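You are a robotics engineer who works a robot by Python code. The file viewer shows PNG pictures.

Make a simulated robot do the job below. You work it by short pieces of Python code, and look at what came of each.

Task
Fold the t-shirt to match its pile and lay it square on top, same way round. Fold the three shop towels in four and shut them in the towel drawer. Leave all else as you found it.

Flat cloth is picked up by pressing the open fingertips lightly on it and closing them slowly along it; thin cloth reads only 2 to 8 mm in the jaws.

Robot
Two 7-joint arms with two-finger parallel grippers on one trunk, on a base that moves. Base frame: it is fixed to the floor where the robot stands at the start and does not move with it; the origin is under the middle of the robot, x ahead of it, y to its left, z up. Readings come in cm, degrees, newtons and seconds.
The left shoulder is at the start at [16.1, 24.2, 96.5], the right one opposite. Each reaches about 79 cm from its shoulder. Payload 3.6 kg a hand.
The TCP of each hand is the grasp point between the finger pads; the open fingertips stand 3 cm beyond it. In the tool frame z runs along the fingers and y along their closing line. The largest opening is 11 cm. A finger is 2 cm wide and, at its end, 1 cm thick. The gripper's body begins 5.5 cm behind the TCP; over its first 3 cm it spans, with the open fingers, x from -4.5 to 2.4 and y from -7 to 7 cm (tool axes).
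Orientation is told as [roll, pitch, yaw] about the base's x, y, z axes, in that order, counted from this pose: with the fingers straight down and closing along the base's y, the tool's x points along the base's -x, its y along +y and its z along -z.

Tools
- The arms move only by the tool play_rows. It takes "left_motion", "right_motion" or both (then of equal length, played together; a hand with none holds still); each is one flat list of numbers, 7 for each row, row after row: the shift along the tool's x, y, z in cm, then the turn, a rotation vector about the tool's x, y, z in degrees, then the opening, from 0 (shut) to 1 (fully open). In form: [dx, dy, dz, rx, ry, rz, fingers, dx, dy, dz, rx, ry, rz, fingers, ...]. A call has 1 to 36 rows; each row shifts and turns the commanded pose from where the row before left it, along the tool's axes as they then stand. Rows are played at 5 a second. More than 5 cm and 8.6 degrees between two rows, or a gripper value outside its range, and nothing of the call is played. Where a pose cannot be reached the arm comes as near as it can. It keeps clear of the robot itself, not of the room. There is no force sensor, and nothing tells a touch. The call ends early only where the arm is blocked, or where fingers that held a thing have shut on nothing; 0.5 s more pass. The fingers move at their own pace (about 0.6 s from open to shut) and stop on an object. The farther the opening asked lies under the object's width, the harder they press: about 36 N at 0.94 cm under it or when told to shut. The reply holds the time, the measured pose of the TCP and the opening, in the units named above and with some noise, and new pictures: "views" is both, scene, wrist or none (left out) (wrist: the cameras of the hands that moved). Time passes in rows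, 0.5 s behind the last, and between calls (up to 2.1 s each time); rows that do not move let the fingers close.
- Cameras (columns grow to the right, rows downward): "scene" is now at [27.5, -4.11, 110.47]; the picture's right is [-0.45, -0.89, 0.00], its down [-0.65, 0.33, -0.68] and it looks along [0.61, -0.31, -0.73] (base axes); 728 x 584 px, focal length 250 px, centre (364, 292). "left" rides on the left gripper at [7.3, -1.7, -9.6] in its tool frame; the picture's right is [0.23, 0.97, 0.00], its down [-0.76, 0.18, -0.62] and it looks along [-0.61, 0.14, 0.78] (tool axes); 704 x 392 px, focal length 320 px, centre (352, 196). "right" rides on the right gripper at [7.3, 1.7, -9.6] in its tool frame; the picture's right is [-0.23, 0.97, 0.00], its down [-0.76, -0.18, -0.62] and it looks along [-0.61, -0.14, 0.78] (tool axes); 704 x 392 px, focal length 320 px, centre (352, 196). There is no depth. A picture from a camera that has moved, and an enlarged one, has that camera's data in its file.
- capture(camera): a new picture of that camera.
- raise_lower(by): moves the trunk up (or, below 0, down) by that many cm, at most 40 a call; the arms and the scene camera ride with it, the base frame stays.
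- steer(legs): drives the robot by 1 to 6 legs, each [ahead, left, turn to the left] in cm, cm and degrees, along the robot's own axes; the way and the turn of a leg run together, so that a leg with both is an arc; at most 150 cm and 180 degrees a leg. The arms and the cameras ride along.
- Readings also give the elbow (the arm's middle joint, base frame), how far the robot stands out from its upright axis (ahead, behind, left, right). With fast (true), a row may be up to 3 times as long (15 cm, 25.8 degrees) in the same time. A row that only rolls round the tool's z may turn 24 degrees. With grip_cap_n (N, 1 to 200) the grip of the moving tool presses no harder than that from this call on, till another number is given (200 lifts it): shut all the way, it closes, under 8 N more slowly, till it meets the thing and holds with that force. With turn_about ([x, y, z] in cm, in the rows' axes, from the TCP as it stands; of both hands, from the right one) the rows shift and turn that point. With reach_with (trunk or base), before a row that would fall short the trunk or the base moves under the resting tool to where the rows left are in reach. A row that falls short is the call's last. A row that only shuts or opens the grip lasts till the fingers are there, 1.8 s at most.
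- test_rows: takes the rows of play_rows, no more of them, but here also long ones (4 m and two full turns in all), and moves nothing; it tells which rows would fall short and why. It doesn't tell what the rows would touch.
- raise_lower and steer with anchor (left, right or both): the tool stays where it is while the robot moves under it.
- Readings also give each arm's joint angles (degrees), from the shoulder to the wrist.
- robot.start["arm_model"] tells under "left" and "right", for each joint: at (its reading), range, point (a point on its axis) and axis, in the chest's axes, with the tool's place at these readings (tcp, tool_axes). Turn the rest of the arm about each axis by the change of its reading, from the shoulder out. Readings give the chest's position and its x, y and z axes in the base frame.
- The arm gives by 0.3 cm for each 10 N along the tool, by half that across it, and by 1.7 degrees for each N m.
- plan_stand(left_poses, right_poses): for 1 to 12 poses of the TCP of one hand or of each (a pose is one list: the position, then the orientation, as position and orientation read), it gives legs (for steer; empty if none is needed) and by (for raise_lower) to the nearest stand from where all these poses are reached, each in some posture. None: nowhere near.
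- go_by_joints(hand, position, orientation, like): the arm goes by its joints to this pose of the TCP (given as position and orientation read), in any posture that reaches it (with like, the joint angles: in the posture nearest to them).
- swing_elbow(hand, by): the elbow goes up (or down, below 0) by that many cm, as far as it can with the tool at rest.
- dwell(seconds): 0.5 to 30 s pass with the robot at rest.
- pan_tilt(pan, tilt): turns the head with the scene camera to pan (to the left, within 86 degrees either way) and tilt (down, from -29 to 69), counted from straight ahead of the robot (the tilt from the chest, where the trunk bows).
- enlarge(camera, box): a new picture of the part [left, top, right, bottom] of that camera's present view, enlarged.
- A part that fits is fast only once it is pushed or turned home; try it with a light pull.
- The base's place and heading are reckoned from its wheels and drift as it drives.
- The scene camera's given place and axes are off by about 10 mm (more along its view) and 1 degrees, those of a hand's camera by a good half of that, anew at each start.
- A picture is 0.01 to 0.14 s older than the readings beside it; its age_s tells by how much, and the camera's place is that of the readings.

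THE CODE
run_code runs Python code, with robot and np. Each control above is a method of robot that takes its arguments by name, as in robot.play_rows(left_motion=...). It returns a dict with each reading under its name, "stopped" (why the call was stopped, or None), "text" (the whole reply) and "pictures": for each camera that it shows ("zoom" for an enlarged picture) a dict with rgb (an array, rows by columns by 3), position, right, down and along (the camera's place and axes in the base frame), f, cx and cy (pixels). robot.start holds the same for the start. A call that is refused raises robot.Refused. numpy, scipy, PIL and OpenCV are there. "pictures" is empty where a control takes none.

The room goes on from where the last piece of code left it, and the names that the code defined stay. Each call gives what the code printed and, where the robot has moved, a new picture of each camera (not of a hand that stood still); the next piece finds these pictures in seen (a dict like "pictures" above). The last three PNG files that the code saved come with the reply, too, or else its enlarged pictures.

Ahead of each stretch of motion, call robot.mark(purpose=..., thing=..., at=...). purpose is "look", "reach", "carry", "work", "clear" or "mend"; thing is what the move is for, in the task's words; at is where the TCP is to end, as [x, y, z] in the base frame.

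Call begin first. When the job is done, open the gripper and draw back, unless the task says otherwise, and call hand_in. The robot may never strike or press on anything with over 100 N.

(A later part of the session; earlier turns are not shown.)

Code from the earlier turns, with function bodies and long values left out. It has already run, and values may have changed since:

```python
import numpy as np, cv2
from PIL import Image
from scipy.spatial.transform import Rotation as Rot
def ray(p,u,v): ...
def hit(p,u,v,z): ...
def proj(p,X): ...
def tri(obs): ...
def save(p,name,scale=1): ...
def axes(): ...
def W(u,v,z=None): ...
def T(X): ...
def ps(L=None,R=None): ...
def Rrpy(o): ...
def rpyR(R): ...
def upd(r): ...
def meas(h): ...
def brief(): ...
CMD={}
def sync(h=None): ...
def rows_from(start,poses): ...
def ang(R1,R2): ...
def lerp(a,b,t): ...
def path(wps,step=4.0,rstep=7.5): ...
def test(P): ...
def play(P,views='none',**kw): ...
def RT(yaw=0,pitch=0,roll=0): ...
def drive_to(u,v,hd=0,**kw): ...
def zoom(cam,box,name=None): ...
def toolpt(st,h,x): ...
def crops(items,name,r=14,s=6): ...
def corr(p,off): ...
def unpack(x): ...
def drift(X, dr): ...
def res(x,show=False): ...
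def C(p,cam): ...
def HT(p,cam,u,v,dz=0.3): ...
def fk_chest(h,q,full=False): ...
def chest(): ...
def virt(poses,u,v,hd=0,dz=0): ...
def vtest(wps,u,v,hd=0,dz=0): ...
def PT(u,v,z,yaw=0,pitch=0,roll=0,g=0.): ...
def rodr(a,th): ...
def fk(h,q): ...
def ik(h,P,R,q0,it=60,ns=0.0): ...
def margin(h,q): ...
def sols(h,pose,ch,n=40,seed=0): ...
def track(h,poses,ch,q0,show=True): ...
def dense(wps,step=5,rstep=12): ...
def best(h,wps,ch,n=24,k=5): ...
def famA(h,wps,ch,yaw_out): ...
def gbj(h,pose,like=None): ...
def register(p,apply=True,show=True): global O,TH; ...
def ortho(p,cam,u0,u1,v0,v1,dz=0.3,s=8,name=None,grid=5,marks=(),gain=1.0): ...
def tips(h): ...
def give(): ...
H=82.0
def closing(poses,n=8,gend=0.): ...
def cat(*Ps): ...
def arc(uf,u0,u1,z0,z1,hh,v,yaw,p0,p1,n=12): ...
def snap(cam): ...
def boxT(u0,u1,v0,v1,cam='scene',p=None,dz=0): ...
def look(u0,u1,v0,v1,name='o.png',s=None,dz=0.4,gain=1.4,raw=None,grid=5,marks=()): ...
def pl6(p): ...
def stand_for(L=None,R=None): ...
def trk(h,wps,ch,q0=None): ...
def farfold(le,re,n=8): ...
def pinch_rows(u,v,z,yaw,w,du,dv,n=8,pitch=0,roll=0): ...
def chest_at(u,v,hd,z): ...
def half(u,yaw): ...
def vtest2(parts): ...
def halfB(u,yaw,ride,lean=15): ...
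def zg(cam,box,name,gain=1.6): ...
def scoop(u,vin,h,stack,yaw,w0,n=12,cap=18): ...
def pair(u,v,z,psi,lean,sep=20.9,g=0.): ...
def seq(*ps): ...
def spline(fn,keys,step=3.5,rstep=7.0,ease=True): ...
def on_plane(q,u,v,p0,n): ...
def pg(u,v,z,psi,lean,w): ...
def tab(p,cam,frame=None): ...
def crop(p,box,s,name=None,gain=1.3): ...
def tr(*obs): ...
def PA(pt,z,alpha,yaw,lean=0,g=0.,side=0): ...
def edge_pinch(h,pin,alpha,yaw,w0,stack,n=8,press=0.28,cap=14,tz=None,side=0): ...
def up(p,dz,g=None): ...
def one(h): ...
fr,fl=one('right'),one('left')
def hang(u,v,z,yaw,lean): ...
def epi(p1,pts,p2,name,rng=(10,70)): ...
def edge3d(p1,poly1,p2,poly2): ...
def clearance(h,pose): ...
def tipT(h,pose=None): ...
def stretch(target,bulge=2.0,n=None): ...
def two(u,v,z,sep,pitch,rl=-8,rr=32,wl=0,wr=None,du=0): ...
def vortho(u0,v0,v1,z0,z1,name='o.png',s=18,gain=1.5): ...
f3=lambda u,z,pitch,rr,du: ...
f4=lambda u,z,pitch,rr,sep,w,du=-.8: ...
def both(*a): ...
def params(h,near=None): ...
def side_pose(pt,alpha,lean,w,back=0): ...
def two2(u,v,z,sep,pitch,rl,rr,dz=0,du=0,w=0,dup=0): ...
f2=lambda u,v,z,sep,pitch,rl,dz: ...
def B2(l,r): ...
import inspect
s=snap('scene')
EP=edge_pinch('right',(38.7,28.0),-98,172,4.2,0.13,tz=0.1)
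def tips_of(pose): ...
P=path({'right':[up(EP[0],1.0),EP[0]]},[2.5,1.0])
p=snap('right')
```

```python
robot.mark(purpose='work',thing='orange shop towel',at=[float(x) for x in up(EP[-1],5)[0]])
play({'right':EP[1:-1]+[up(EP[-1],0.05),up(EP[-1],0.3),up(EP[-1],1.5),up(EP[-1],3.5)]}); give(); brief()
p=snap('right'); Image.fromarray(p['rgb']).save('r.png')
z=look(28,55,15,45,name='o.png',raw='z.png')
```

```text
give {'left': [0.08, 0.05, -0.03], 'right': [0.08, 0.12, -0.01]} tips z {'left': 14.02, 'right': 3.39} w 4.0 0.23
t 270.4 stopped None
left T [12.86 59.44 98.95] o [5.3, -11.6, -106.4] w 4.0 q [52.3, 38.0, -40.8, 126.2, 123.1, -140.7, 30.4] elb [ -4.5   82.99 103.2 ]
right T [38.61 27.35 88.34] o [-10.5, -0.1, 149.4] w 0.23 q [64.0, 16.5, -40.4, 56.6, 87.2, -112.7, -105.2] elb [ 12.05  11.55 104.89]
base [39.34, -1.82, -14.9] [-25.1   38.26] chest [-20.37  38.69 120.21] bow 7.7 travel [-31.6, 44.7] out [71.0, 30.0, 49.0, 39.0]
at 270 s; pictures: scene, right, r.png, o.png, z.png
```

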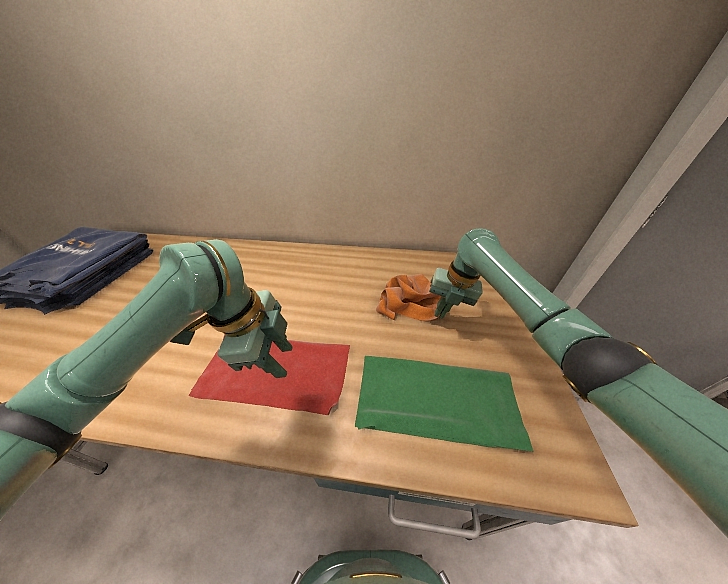

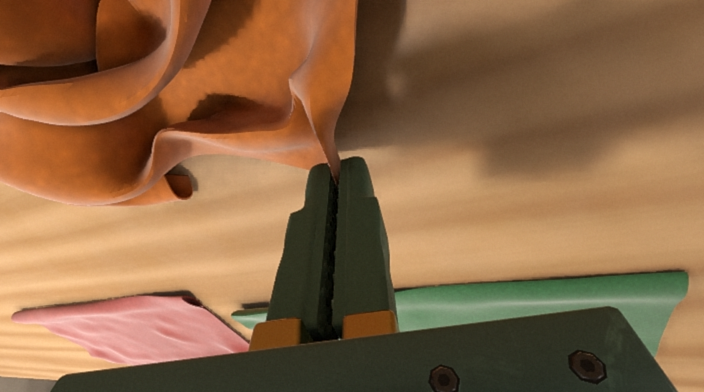

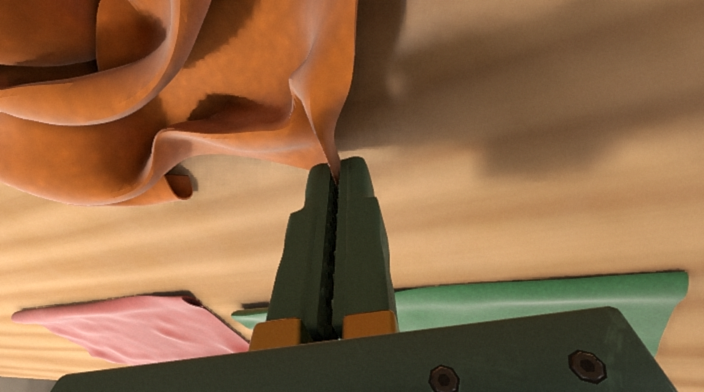

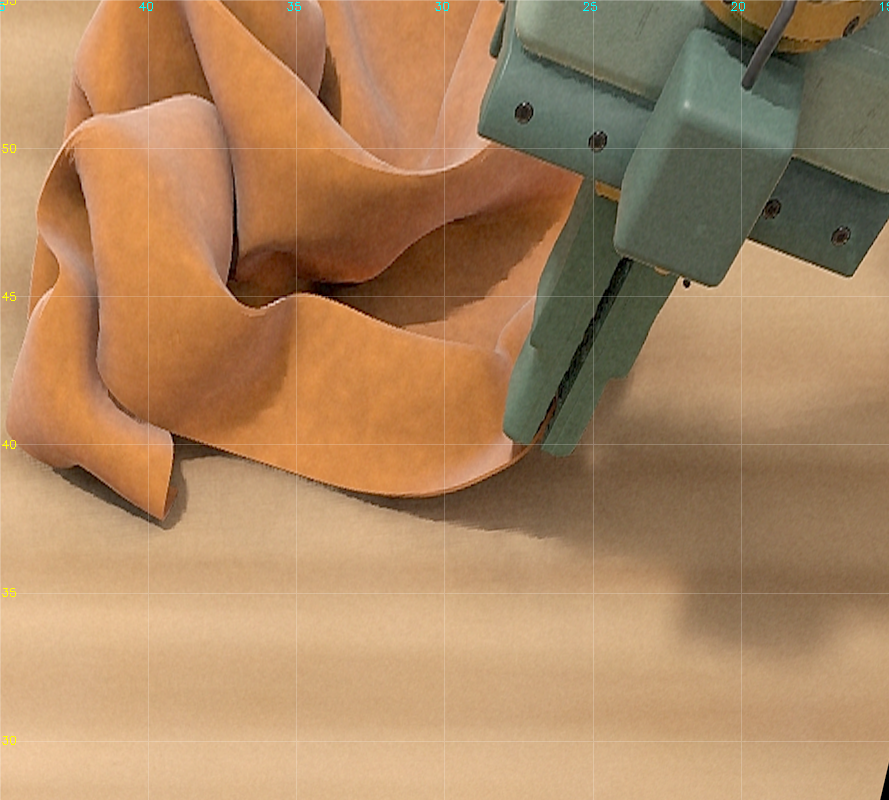

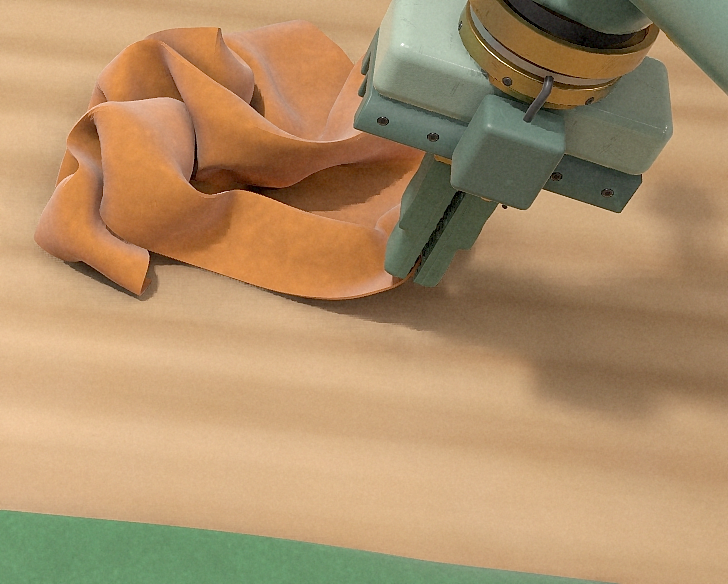

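```python
k0=params('right',172); print(np.round(k0,1))
keys=[k0,(39,30,12,172,-8,10,0),(38,33,28,172,-20,8,0),(33,34,43,172,-30,5,0),(24,33,49,172,-30,5,0)]
P=spline(fr,keys,3.5,7)
r=test(P)
s=snap('scene')
print([HT(s,'scene',*x,dz=d).round(1) for x,d in (((45,311),0),((152,250),0),((0,305),0))])
```

```text
[ 38.7  27.8   3.4 171.9  -1.5  10.6   0. ]
TEST n=16: every row is in reach
[array([ 29. , 143.3,  82. ]), array([ 63.4, 136.3,  82. ]), array([ 29.6, 160.2,  82. ])]
at 270 s; pictures: scene
```

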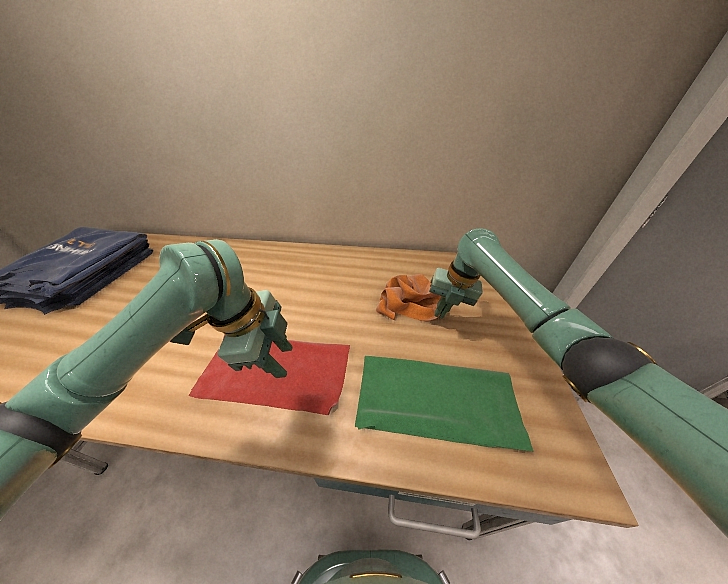

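```python
keys=[k0,(39,30,12,172,-8,10,0),(38.5,33,28,172,-20,8,0),(35,34,42,172,-30,5,0),(27,33,48.5,172,-30,5,0)]
P=spline(fr,keys,3.5,7)
r=test(P)
if 'every row' in r['text']:
    robot.mark(purpose='carry',thing='orange shop towel',at=[float(x) for x in P['right'][-1][0]])
    play(P); brief()
    s=snap('scene'); Image.fromarray(s['rgb']).save('s.png')
```

```text
TEST n=16: every row is in reach
t 274.0 stopped None
left T [12.86 59.41 98.95] o [5.3, -11.6, -106.4] w 4.0 q [52.2, 37.9, -40.8, 126.2, 123.1, -140.7, 30.4] elb [ -4.5   82.99 103.2 ]
right T [ 25.53  32.93 133.09] o [-9.2, 28.7, 148.3] w 0.23 q [125.5, 26.3, -70.4, 91.4, 141.1, -137.6, -48.6] elb [ 11.33   7.03 134.5 ]
base [39.33, -1.82, -14.9] [-25.11  38.26] chest [-20.39  38.67 120.23] bow 7.7 travel [-31.6, 44.7] out [52.0, 30.0, 49.0, 43.0]
at 274 s; pictures: scene, right, s.png
```

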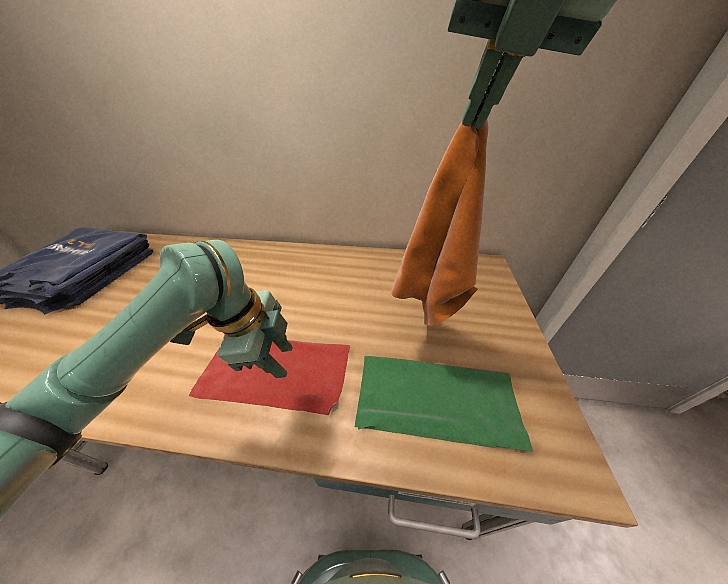

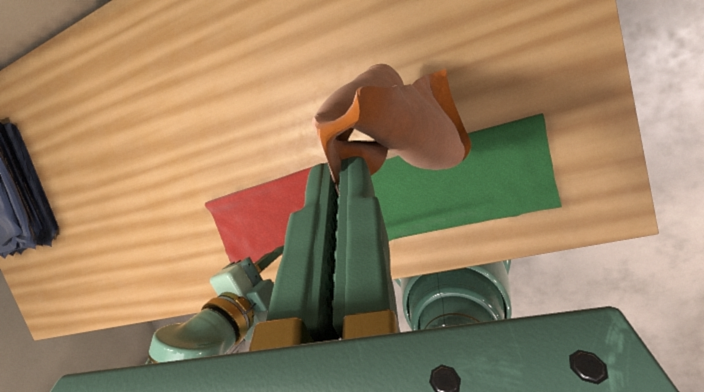

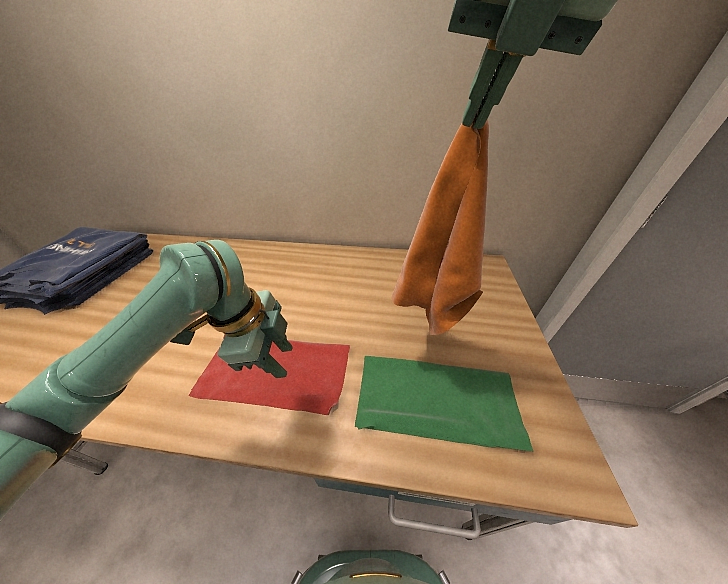

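```python
robot.mark(purpose='carry',thing='orange shop towel',at=[float(x) for x in W(22.5,88,H+51)])
r=drive_to(-29,101,0); print(r['stopped'])
s=snap('scene'); register(s); brief()
Image.fromarray(s['rgb']).save('s.png')
```

```text
None
reg [-0.29  1.82  0.5 ] {'F': (59, 0.03), 'B': (53, -0.06), 'R': (23, 0.0)}
t 278.7 stopped None
left T [ 11.71 114.92  98.95] o [5.3, -11.5, -113.4] w 4.0 q [52.2, 37.9, -40.8, 126.2, 123.1, -140.7, 30.3] elb [ -2.46 140.71 103.22]
right T [ 20.85  86.98 133.12] o [-9.4, 29.1, 141.3] w 0.23 q [125.3, 26.5, -70.2, 91.8, 140.6, -137.5, -48.7] elb [  3.44  63.27 134.41]
base [59.3, 57.01, -22.2] [-28.97  99.  ] chest [-23.95  98.71 120.24] bow 7.7 travel [-31.6, 44.7] out [52.0, 30.0, 49.0, 43.0]
at 279 s; pictures: scene, right, left, s.png
```

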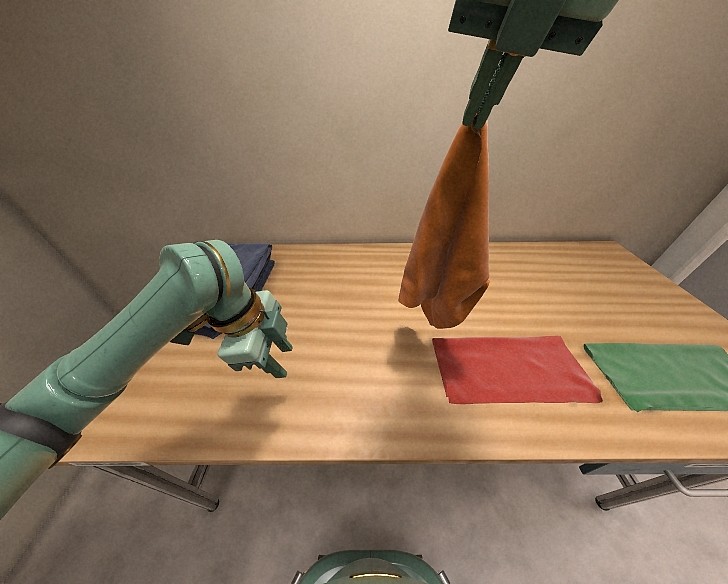

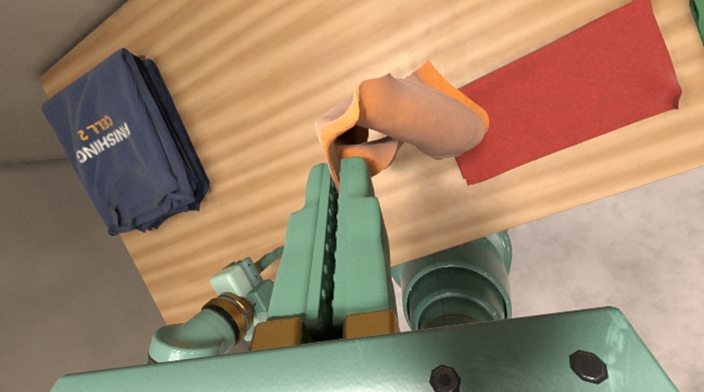

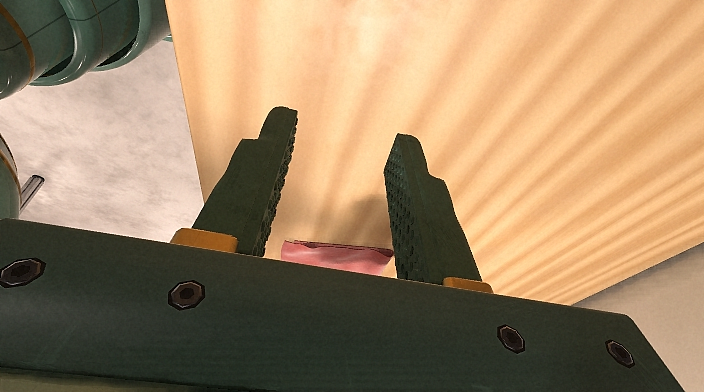

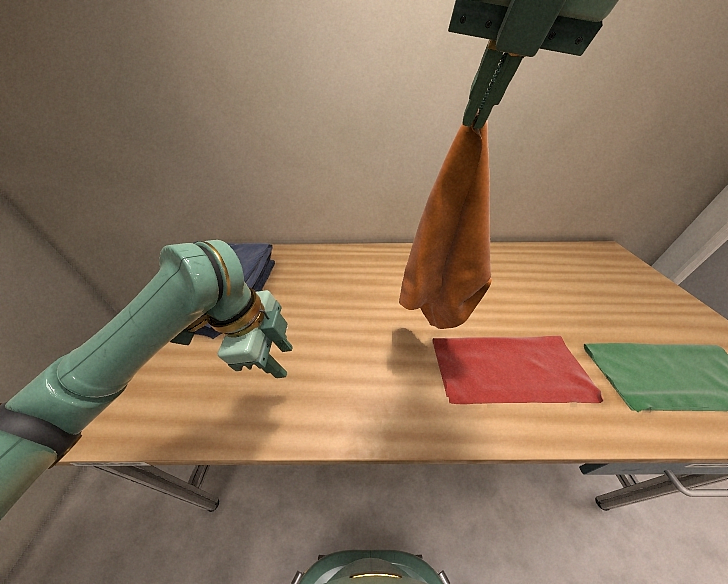

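```python
z1=zg('scene',[370,110,530,340],'z1.png',1.6)
z2=zg('right',[280,30,520,200],'z2.png',1.2)
z3=zg('scene',[385,250,505,346],'z3.png',1.6)
```

```text
at 282 s; pictures: z1.png, z2.png, z3.png
```

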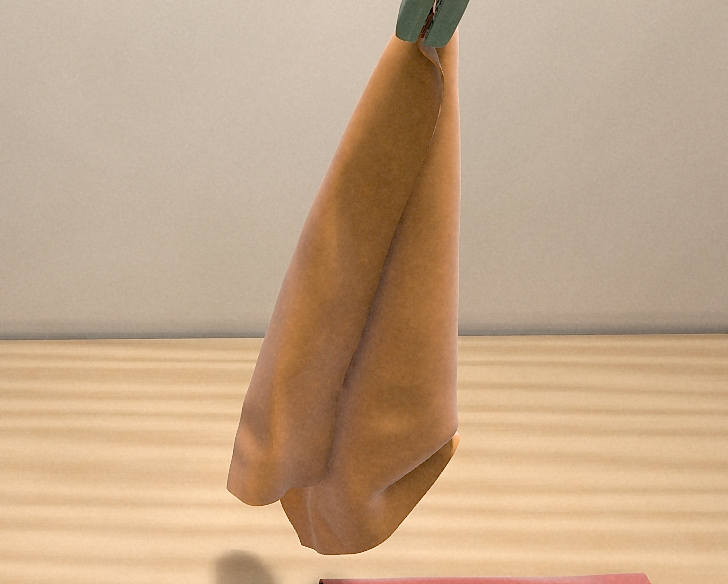

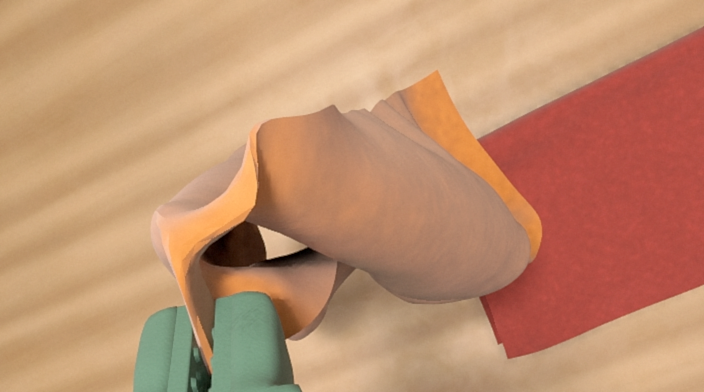

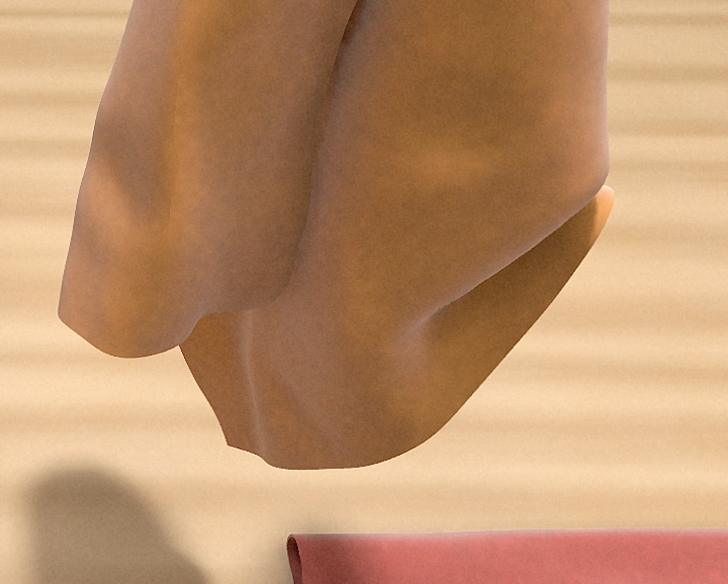

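```python
print([ (j['range']) for j in robot.start['arm_model']['right']['joints']] if 'joints' in robot.start['arm_model']['right'] else robot.start['arm_model']['right'].keys())
q=tab(z2,'right'); A0=tipT('right'); print('tip',A0, 'cam',q['position'])
def at_dist(q,x,y,A,L):
    d=ray(q,x,y); ts=np.arange(5,70,.05); X=q['position']+ts[:,None]*d; e=np.abs(np.linalg.norm(X-A,axis=1)-L); e[ts<15]=99
    return X[e.argmin()]
for L in (28,30,32): print(L,at_dist(q,436,71,A0,L).round(1))
qs=tab(z3,'scene')
X=tr((q,540,240),(qs,612,190))
X=tr((q,541,235),(qs,608,185))
```

```text
dict_keys(['at', 'range', 'point', 'axis', 'slides', 'tcp', 'tool_axes'])
tip [22.37 87.04 48.53] cam [22.74 82.7  61.81]
28 [29.5 80.2 22.4]
30 [29.9 80.  20.4]
32 [30.2 79.9 18.3]
[20.17 78.93 25.52] [1.  1.5]
[20.39 78.88 25.5 ] [0.8 1.4]
at 282 s; pictures: none, as the robot has not moved
```

```python
print(robot.start['arm_model']['right']['range']); print(robot.start['arm_model']['left']['range'])
def rotz(pose,da,tip):
    R=Rot.from_euler('z',da,degrees=True).as_matrix()@pose[1]
    return (W(tip[0],tip[1],H+tip[2])-3*R[:,2],R,pose[2])
cur=CMD['right']; A0=tipT('right')
def twoD(u,v,z,sep,pitch,rl=-8,rr=5,w=0,du=0):
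    return {'left':PT(u+du/2,v+sep/2,z,-90,pitch,rl,g=w/11),'right':PT(u-du/2,v-sep/2,z,270,pitch,rr,g=w/11)}
for tip in ((14,89,48),(16,92,47)):
    wp=[rotz(cur,45,(A0+tip)/2),rotz(cur,90,tip)]+[twoD(u,103,z,29.5,pt)['right'] for u,z,pt in((10,37,-15),(14,30.7,-15),(21,25,-12),(28.5,17.8,-10),(26,10,-25),(20,5,-40),(15.7,2.2,-50))]
    test({'right':wp})
```

```text
[[-66.0, 170.0], [-23.0, 147.0], [-147.0, 147.0], [2.0, 144.0], [-164.0, 164.0], [-164.0, 164.0], [-172.0, 172.0]]
[[-66.0, 170.0], [-23.0, 147.0], [-147.0, 147.0], [2.0, 144.0], [-164.0, 164.0], [-164.0, 164.0], [-172.0, 172.0]]
TEST n=9: right hand would fall short: row 2 (row 2: joint 5 at its end (1 is at the shoulder); short by 0.4 cm and 5.0 degrees; another posture of the arm reaches the last pose; with reach_with the robot looks for a place from which the rows are in reach)
TEST n=9: every row is in reach
at 283 s; pictures: scene
```

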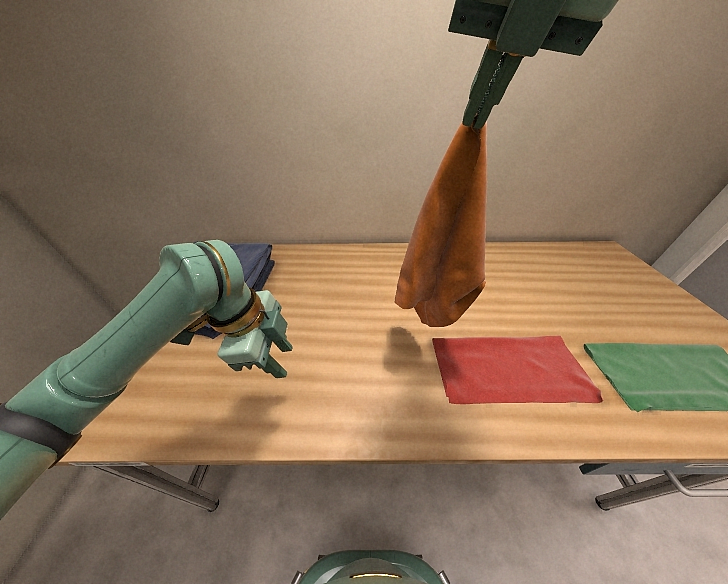

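```python
tip=np.array((17,92,47.)); Dp=tip+[7,7.6,-28]
pre=side_pose(Dp+[0,0,2],98,80,5,back=8.5)
l0=CMD['left']
def fn(t):
    return {'right':rotz(cur,90*t,A0+(tip-A0)*min(1,t*1.2)),'left':lerp(l0,pre,t)}
P=spline(fn,[(0,),(.5,),(1,)],3,6)
print([clearance('left',p) for p in P['left'][::4]])
r=test(P)
if 'every row' in r['text']:
    robot.mark(purpose='reach',thing='orange shop towel',at=[float(x) for x in pre[0]])
    play(P); brief()
```

```text
[{'tips': 13.7, 'body': 21.3, 'cam': 22.0}, {'tips': 15.3, 'body': 21.5, 'cam': 19.7}, {'tips': 17.2, 'body': 21.6, 'cam': 17.3}, {'tips': 19.4, 'body': 21.3, 'cam': 15.1}, {'tips': 21.5, 'body': 19.5, 'cam': 13.8}]
TEST n=17: every row is in reach
t 287.4 stopped None
left T [ 22.46 110.9  105.02] o [1.0, -80.0, -105.4] w 4.9 q [35.2, 6.0, 5.8, 97.0, 122.7, -115.9, -16.7] elb [ -5.21 126.5   94.11]
right T [ 17.07  90.53 131.55] o [-9.4, 29.1, -128.8] w 0.23 q [106.5, 23.4, -47.2, 83.7, 162.2, -139.0, -129.0] elb [  6.83  64.23 126.79]
base [59.29, 56.98, -22.2] [-28.97  98.96] chest [-24.02  98.75 120.48] bow 7.6 travel [-31.6, 44.7] out [56.0, 30.0, 36.0, 43.0]
at 288 s; pictures: scene, right, left
```

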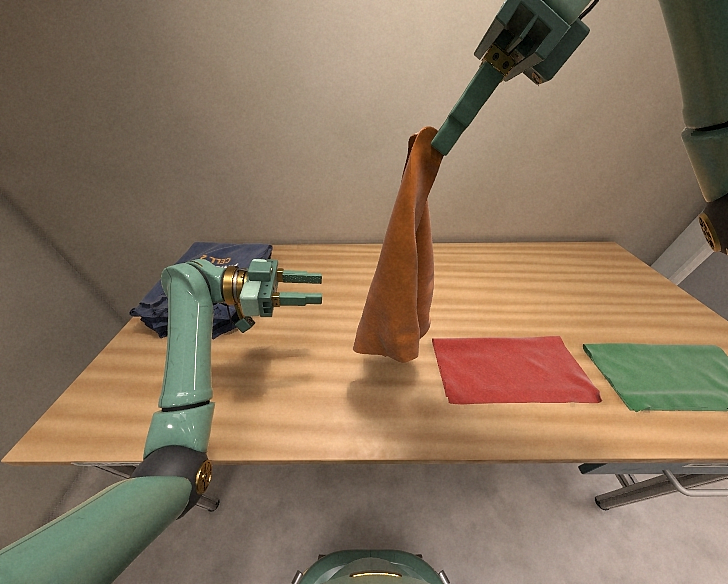

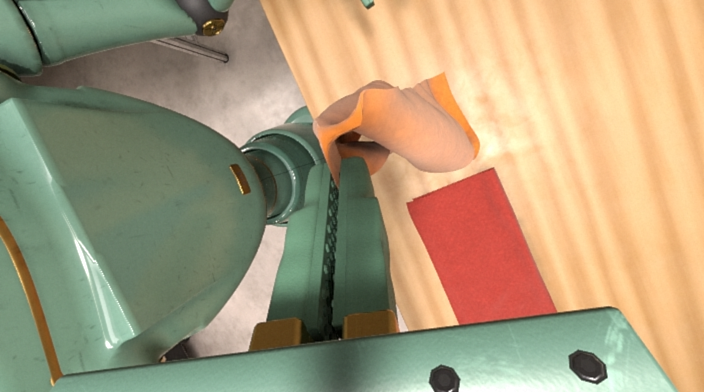

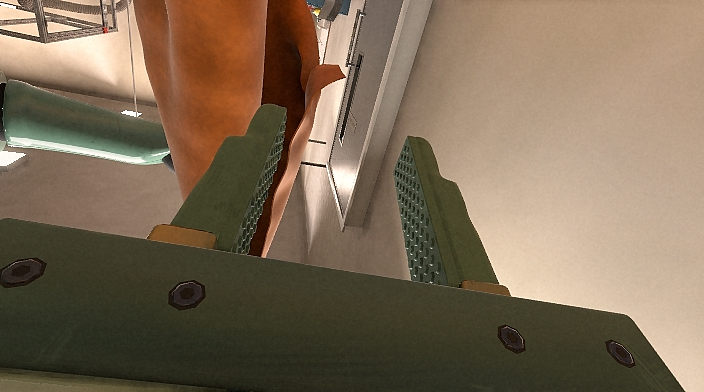

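```python
z1=zg('scene',[330,230,470,370],'z1.png',1.6)
z2=zg('right',[290,40,510,190],'z2.png',1.0)
z3=zg('left',[200,0,460,200],'z3.png',1.4)
```

```text
at 291 s; pictures: z1.png, z2.png, z3.png
```

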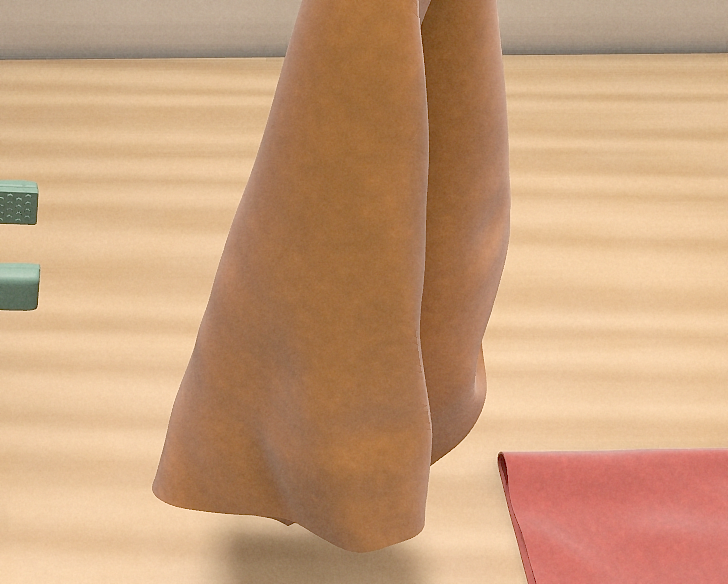

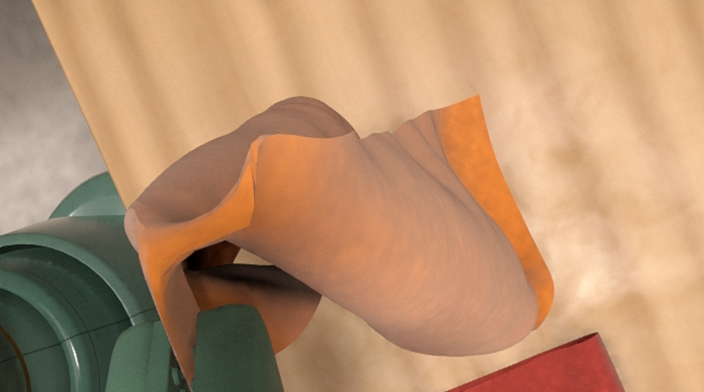

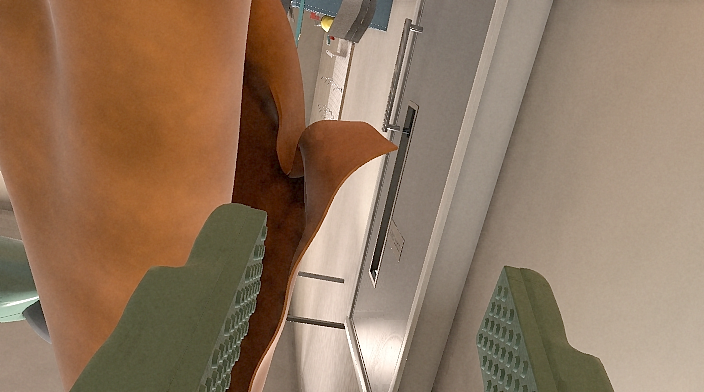

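```python
qr=tab(z2,'right'); ql=tab(z3,'left')
D=tr((qr,479,96),(ql,398,148))
print(np.linalg.norm(D-tipT('right')))
e_l=[(380,156),(360,168),(340,190),(322,222),(305,255),(292,280),(286,310),(276,345),(262,380)]
e_r=[(479,96),(450,105),(432,110),(410,120),(393,133),(378,132),(360,138),(350,132),(330,137),(290,136),(262,136)]
print(edge3d(ql,e_l,qr,e_r).round(1))
h_r=[(484,125),(495,160),(510,195),(530,235),(548,270),(553,295),(545,318)]
h_l=[(398,148),(380,133),(365,122),(340,121),(318,121),(303,130),(298,145)]
print(edge3d(qr,h_r,ql,h_l).round(1))
for i in range(3):
    a=snap('left'); b=snap('right')
    im=np.hstack([a['rgb'][30:130,290:390],b['rgb'][30:130,390:490]]); 
    Image.fromarray(im).resize((800,400),Image.BICUBIC).save(f't{i}.png')
```

```text
[24.7  96.99 21.27] [5.2 5.6]
27.313001089845756
[[24.3 96.9 21.7]
 [23.7 96.9 22.3]
 [23.1 96.9 23.2]
 [22.7 96.8 24.5]
 [22.3 96.7 25.9]
 [21.9 96.6 27.1]
 [21.9 96.4 28.5]
 [21.7 96.2 30.2]
 [21.4 95.9 32.2]]
[[24.3 95.8 21. ]
 [24.2 94.2 21.1]
 [24.2 92.6 21.2]
 [24.3 90.7 21.4]
 [24.4 89.  21.6]
 [24.2 87.9 21.8]
 [23.6 87.2 22. ]]
at 291 s; pictures: t0.png, t1.png, t2.png
```

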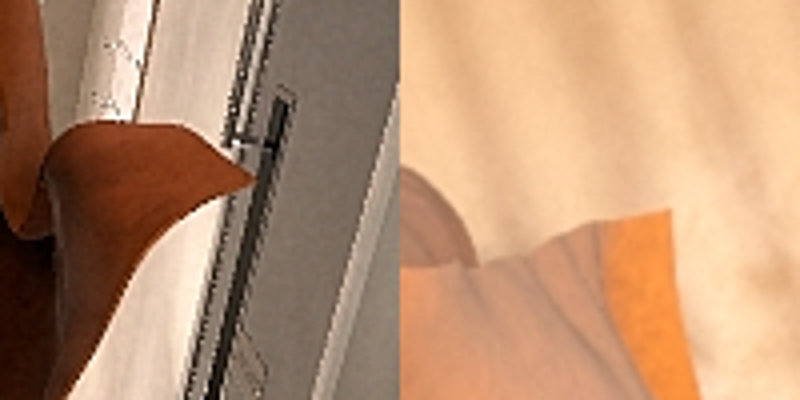

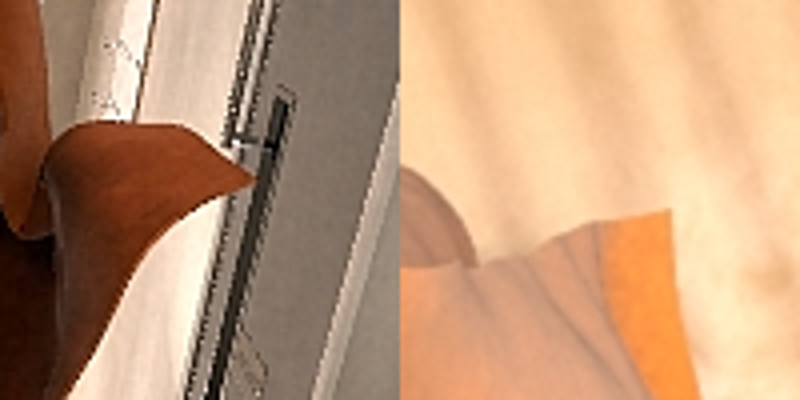

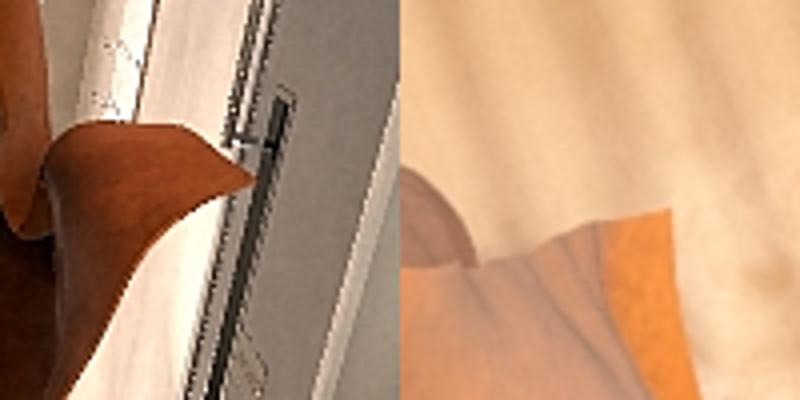

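```python
for x,y in((246,60),(238,150),(234,200)):
    d=ray(ql,x,y); print([(ql['position']+d*(v-ql['position'][1])/d[1]).round(1) for v in(99,97,95)])
G=side_pose((23.5,94.3,22.5),93,82,4.2)
G0=side_pose((23.5,94.3,22.5),93,82,4.2,back=6)
P=path({'left':[G0,G]},[3,2.0])
r=test(P)
if 'every row' in r['text']:
    robot.mark(purpose='reach',thing='orange shop towel',at=[float(x) for x in G[0]])
    play(P)
    z2=zg('right',[290,0,540,190],'z2.png',1.0)
    z3=zg('left',[220,40,500,280],'z3.png',1.4)
```

```text
[array([19.4, 99. , 19.5]), array([19.3, 97. , 19.6]), array([19.3, 95. , 19.8])]
[array([19.4, 99. , 22.1]), array([19.4, 97. , 22.5]), array([19.3, 95. , 22.9])]
[array([19.5, 99. , 23.7]), array([19.4, 97. , 24.2]), array([19.4, 95. , 24.8])]
TEST n=6: every row is in reach
at 293 s; pictures: scene, left, z2.png, z3.png
```

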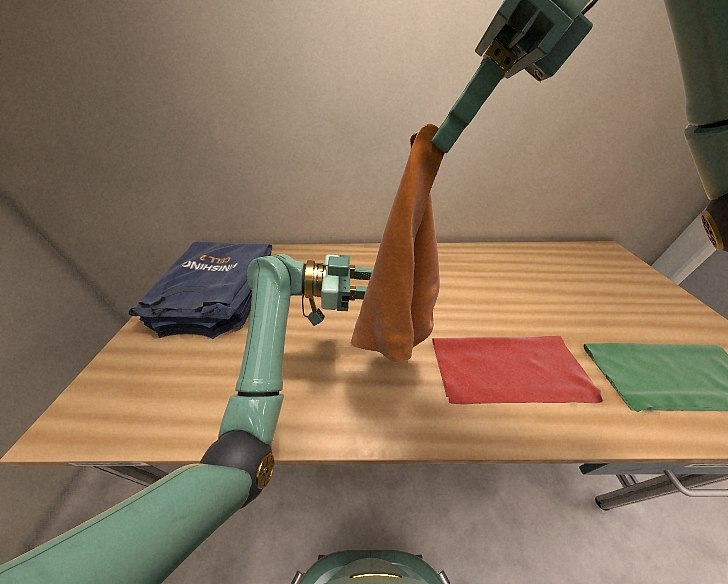

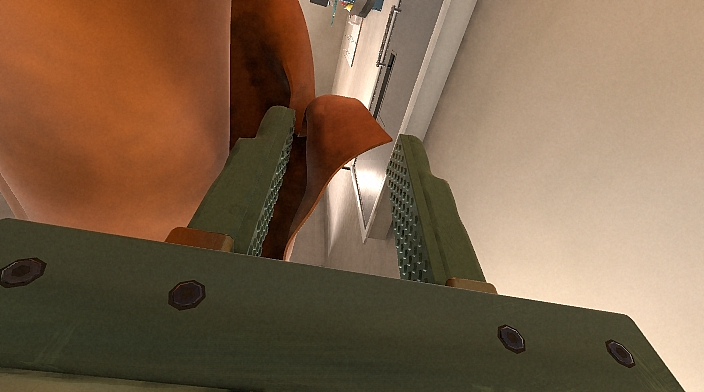

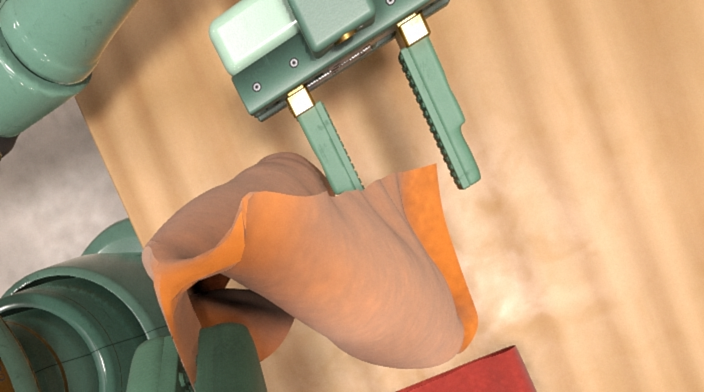

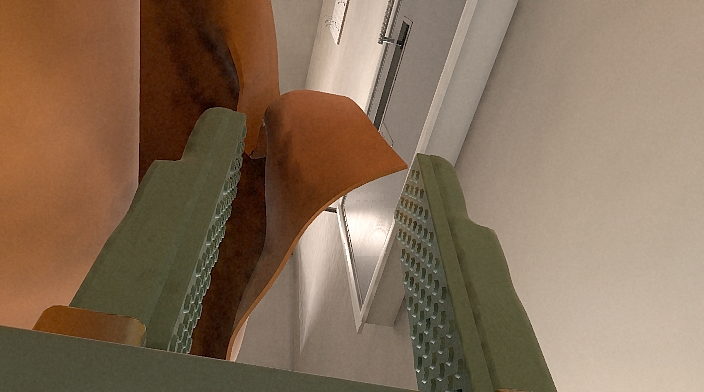

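```python
qr=tab(z2,'right'); ql=tab(z3,'left')
D=tr((qr,436,164),(ql,407,167))
print(tipT('left'))
print(proj(qr,np.array([tipT('left')+[2.6,0,1]])))
e_l=[(380,176),(350,191),(320,213),(298,240),(280,268)]
e_r=[(436,164),(415,169),(398,172),(380,180),(365,188),(340,194),(310,196),(280,193),(252,193)]
print(edge3d(ql,e_l,qr,e_r).round(1))
```

```text
[25.03 96.32 21.44] [0.7 1.6]
[23.5 94.3 22.5]
[[473.6  186.53]]
[[24.4 96.4 21.7]
 [23.8 96.5 22.2]
 [23.3 96.6 22.8]
 [23.  96.6 23.5]
 [22.7 96.5 24.4]]
at 293 s; pictures: none, as the robot has not moved
```

```python
cl=[side_pose((23.55,94.3-0.5*min(1,(i+1)/2),22.5),93,82,w) for i,w in enumerate((3.2,2.0,0.8))]
cl+=[side_pose((23.55,93.8,22.5+dz),93,82,0) for dz in(0.05,0.12,0.2)]
robot.mark(purpose='work',thing='orange shop towel',at=[float(x) for x in cl[-1][0]])
play({'left':cl}); give()
z2=zg('right',[290,0,540,190],'z2.png',1.0)
z3=zg('left',[220,40,500,280],'z3.png',1.4)
tg=twoD(10,103,38,28.5,-15,rl=2,rr=3)
P=stretch(tg,2.0); test(P)
print([ (tipT('left',l).round(0).tolist(),tipT('right',r).round(0).tolist()) for l,r in zip(P['left'][::3],P['right'][::3])])
```

```text
give {'left': [0.0, 0.05, 0.03], 'right': [0.02, 0.03, -0.01]} tips z {'left': 22.73, 'right': 46.99} w 0.2 0.23
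TEST n=16: every row is in reach
[([23.0, 95.0, 23.0], [17.0, 92.0, 47.0]), ([22.0, 102.0, 24.0], [16.0, 92.0, 46.0]), ([19.0, 107.0, 26.0], [15.0, 91.0, 44.0]), ([17.0, 112.0, 29.0], [13.0, 90.0, 42.0]), ([13.0, 116.0, 33.0], [11.0, 89.0, 40.0]), ([10.0, 117.0, 38.0], [10.0, 89.0, 38.0])]
at 296 s; pictures: scene, left, z2.png, z3.png
```

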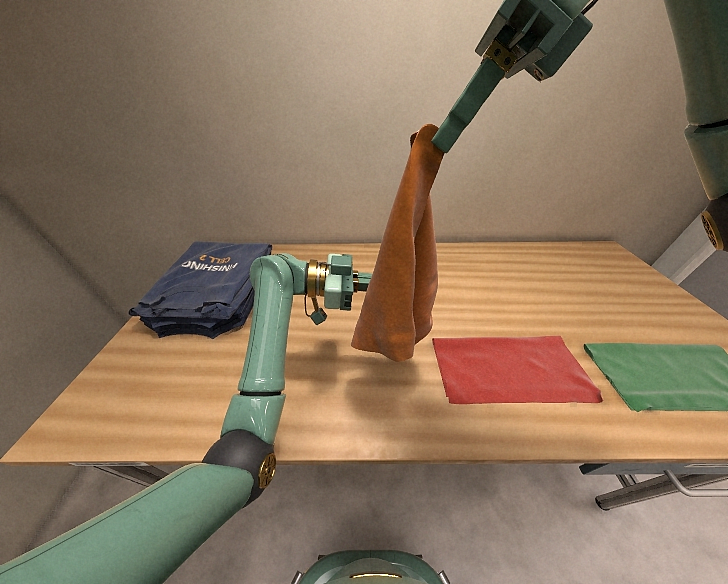

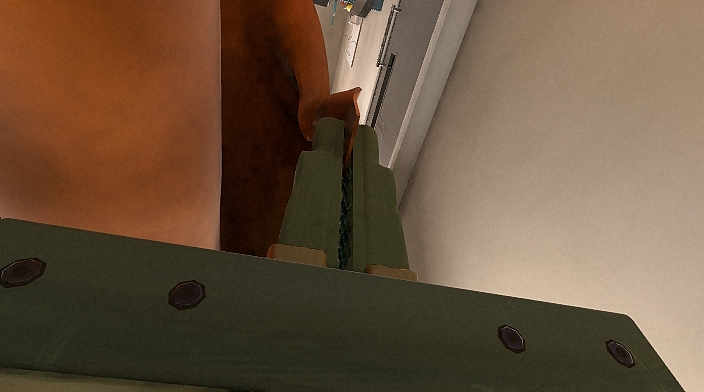

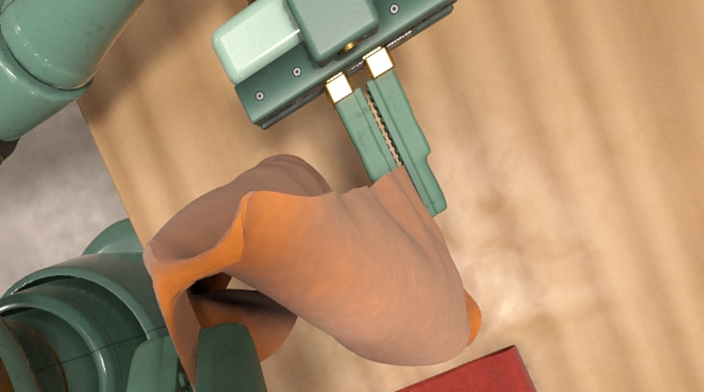

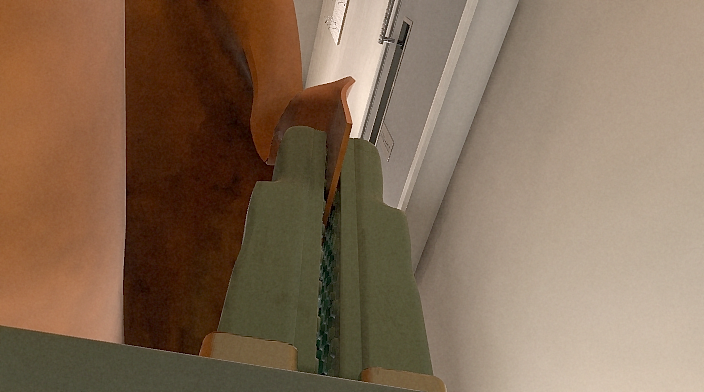

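```python
VC=104.5
tg=twoD(10,VC,37.5,28.7,-15,rl=2,rr=3)
P=stretch(tg,2.0); r=test(P)
if 'every row' in r['text']:
    robot.mark(purpose='work',thing='orange shop towel',at=[float(x) for x in tg['left'][0]])
    play(P); give()
    vortho(10.5,80,128,-2,46,name='o.png',s=16)
```

```text
TEST n=16: every row is in reach
give {'left': [0.07, 0.07, -0.01], 'right': [0.06, 0.01, 0.03]} tips z {'left': 37.49, 'right': 37.52} w 0.2 0.23
at 300 s; pictures: scene, right, left, o.png
```

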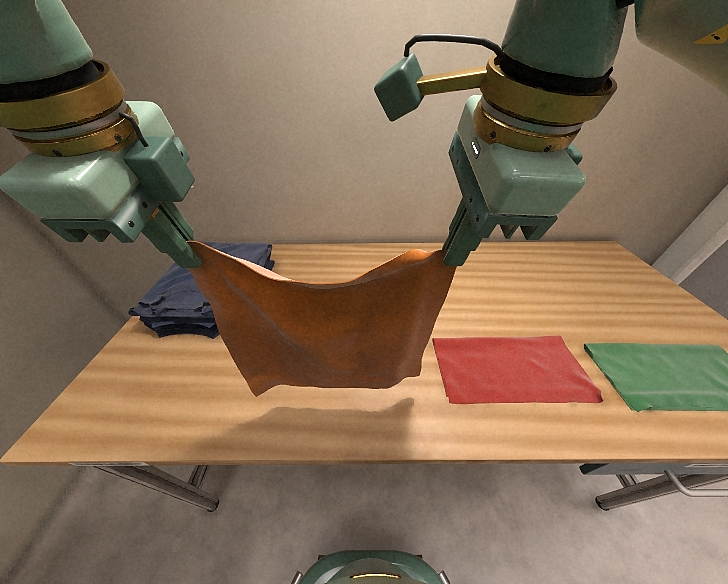

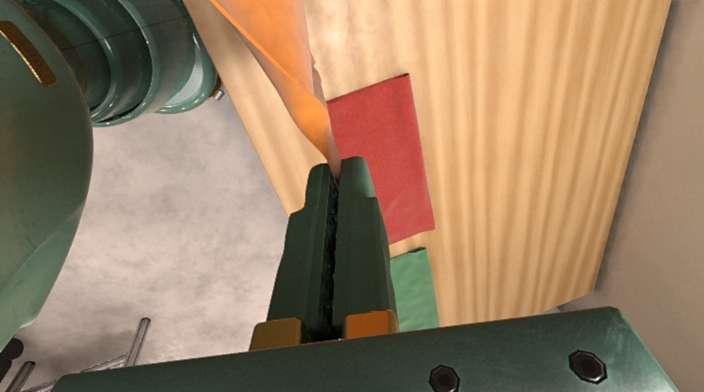

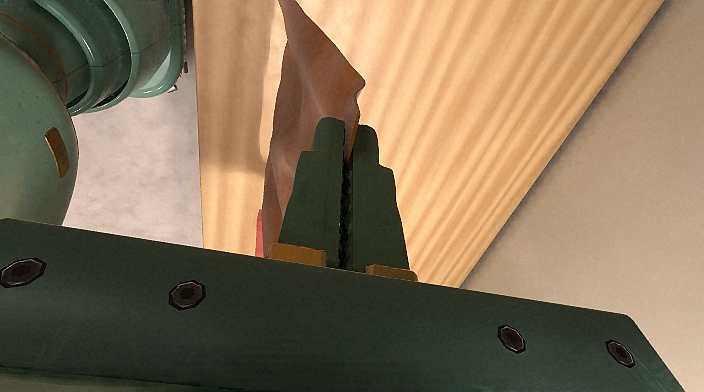

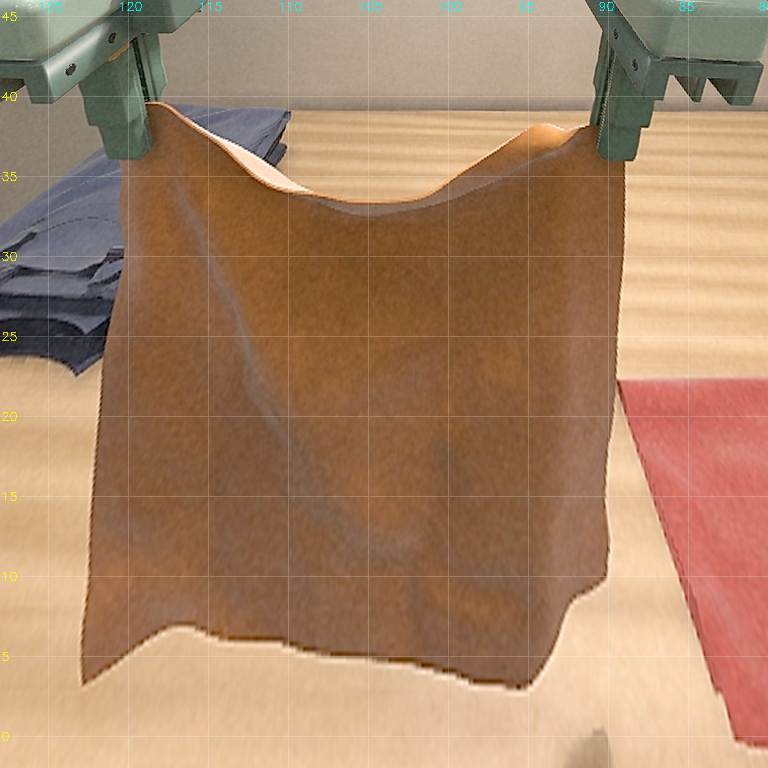

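```python
f5=lambda u,z,sep,pitch,rl=2,rr=3,du=0: twoD(u,VC,z,sep,pitch,rl,rr,du=du)
P=spline(f5,[(10,37.5,28.7,-15),(9.5,35.5,29.6,-12),(9,33.5,30.2,-10)],1.5,4); r=test(P)
if 'every row' in r['text']:
    robot.mark(purpose='work',thing='orange shop towel',at=[float(x) for x in P['left'][-1][0]])
    play(P); give()
    vortho(9.5,80,128,-4,42,name='o.png',s=16)
    z1=zg('scene',[230,330,450,440],'z1.png',1.6)
```

```text
TEST n=4: every row is in reach
give {'left': [0.0, 0.06, -0.04], 'right': [0.01, 0.13, -0.02]} tips z {'left': 33.46, 'right': 33.48} w 0.2 0.23
at 305 s; pictures: scene, right, left, o.png, z1.png
```

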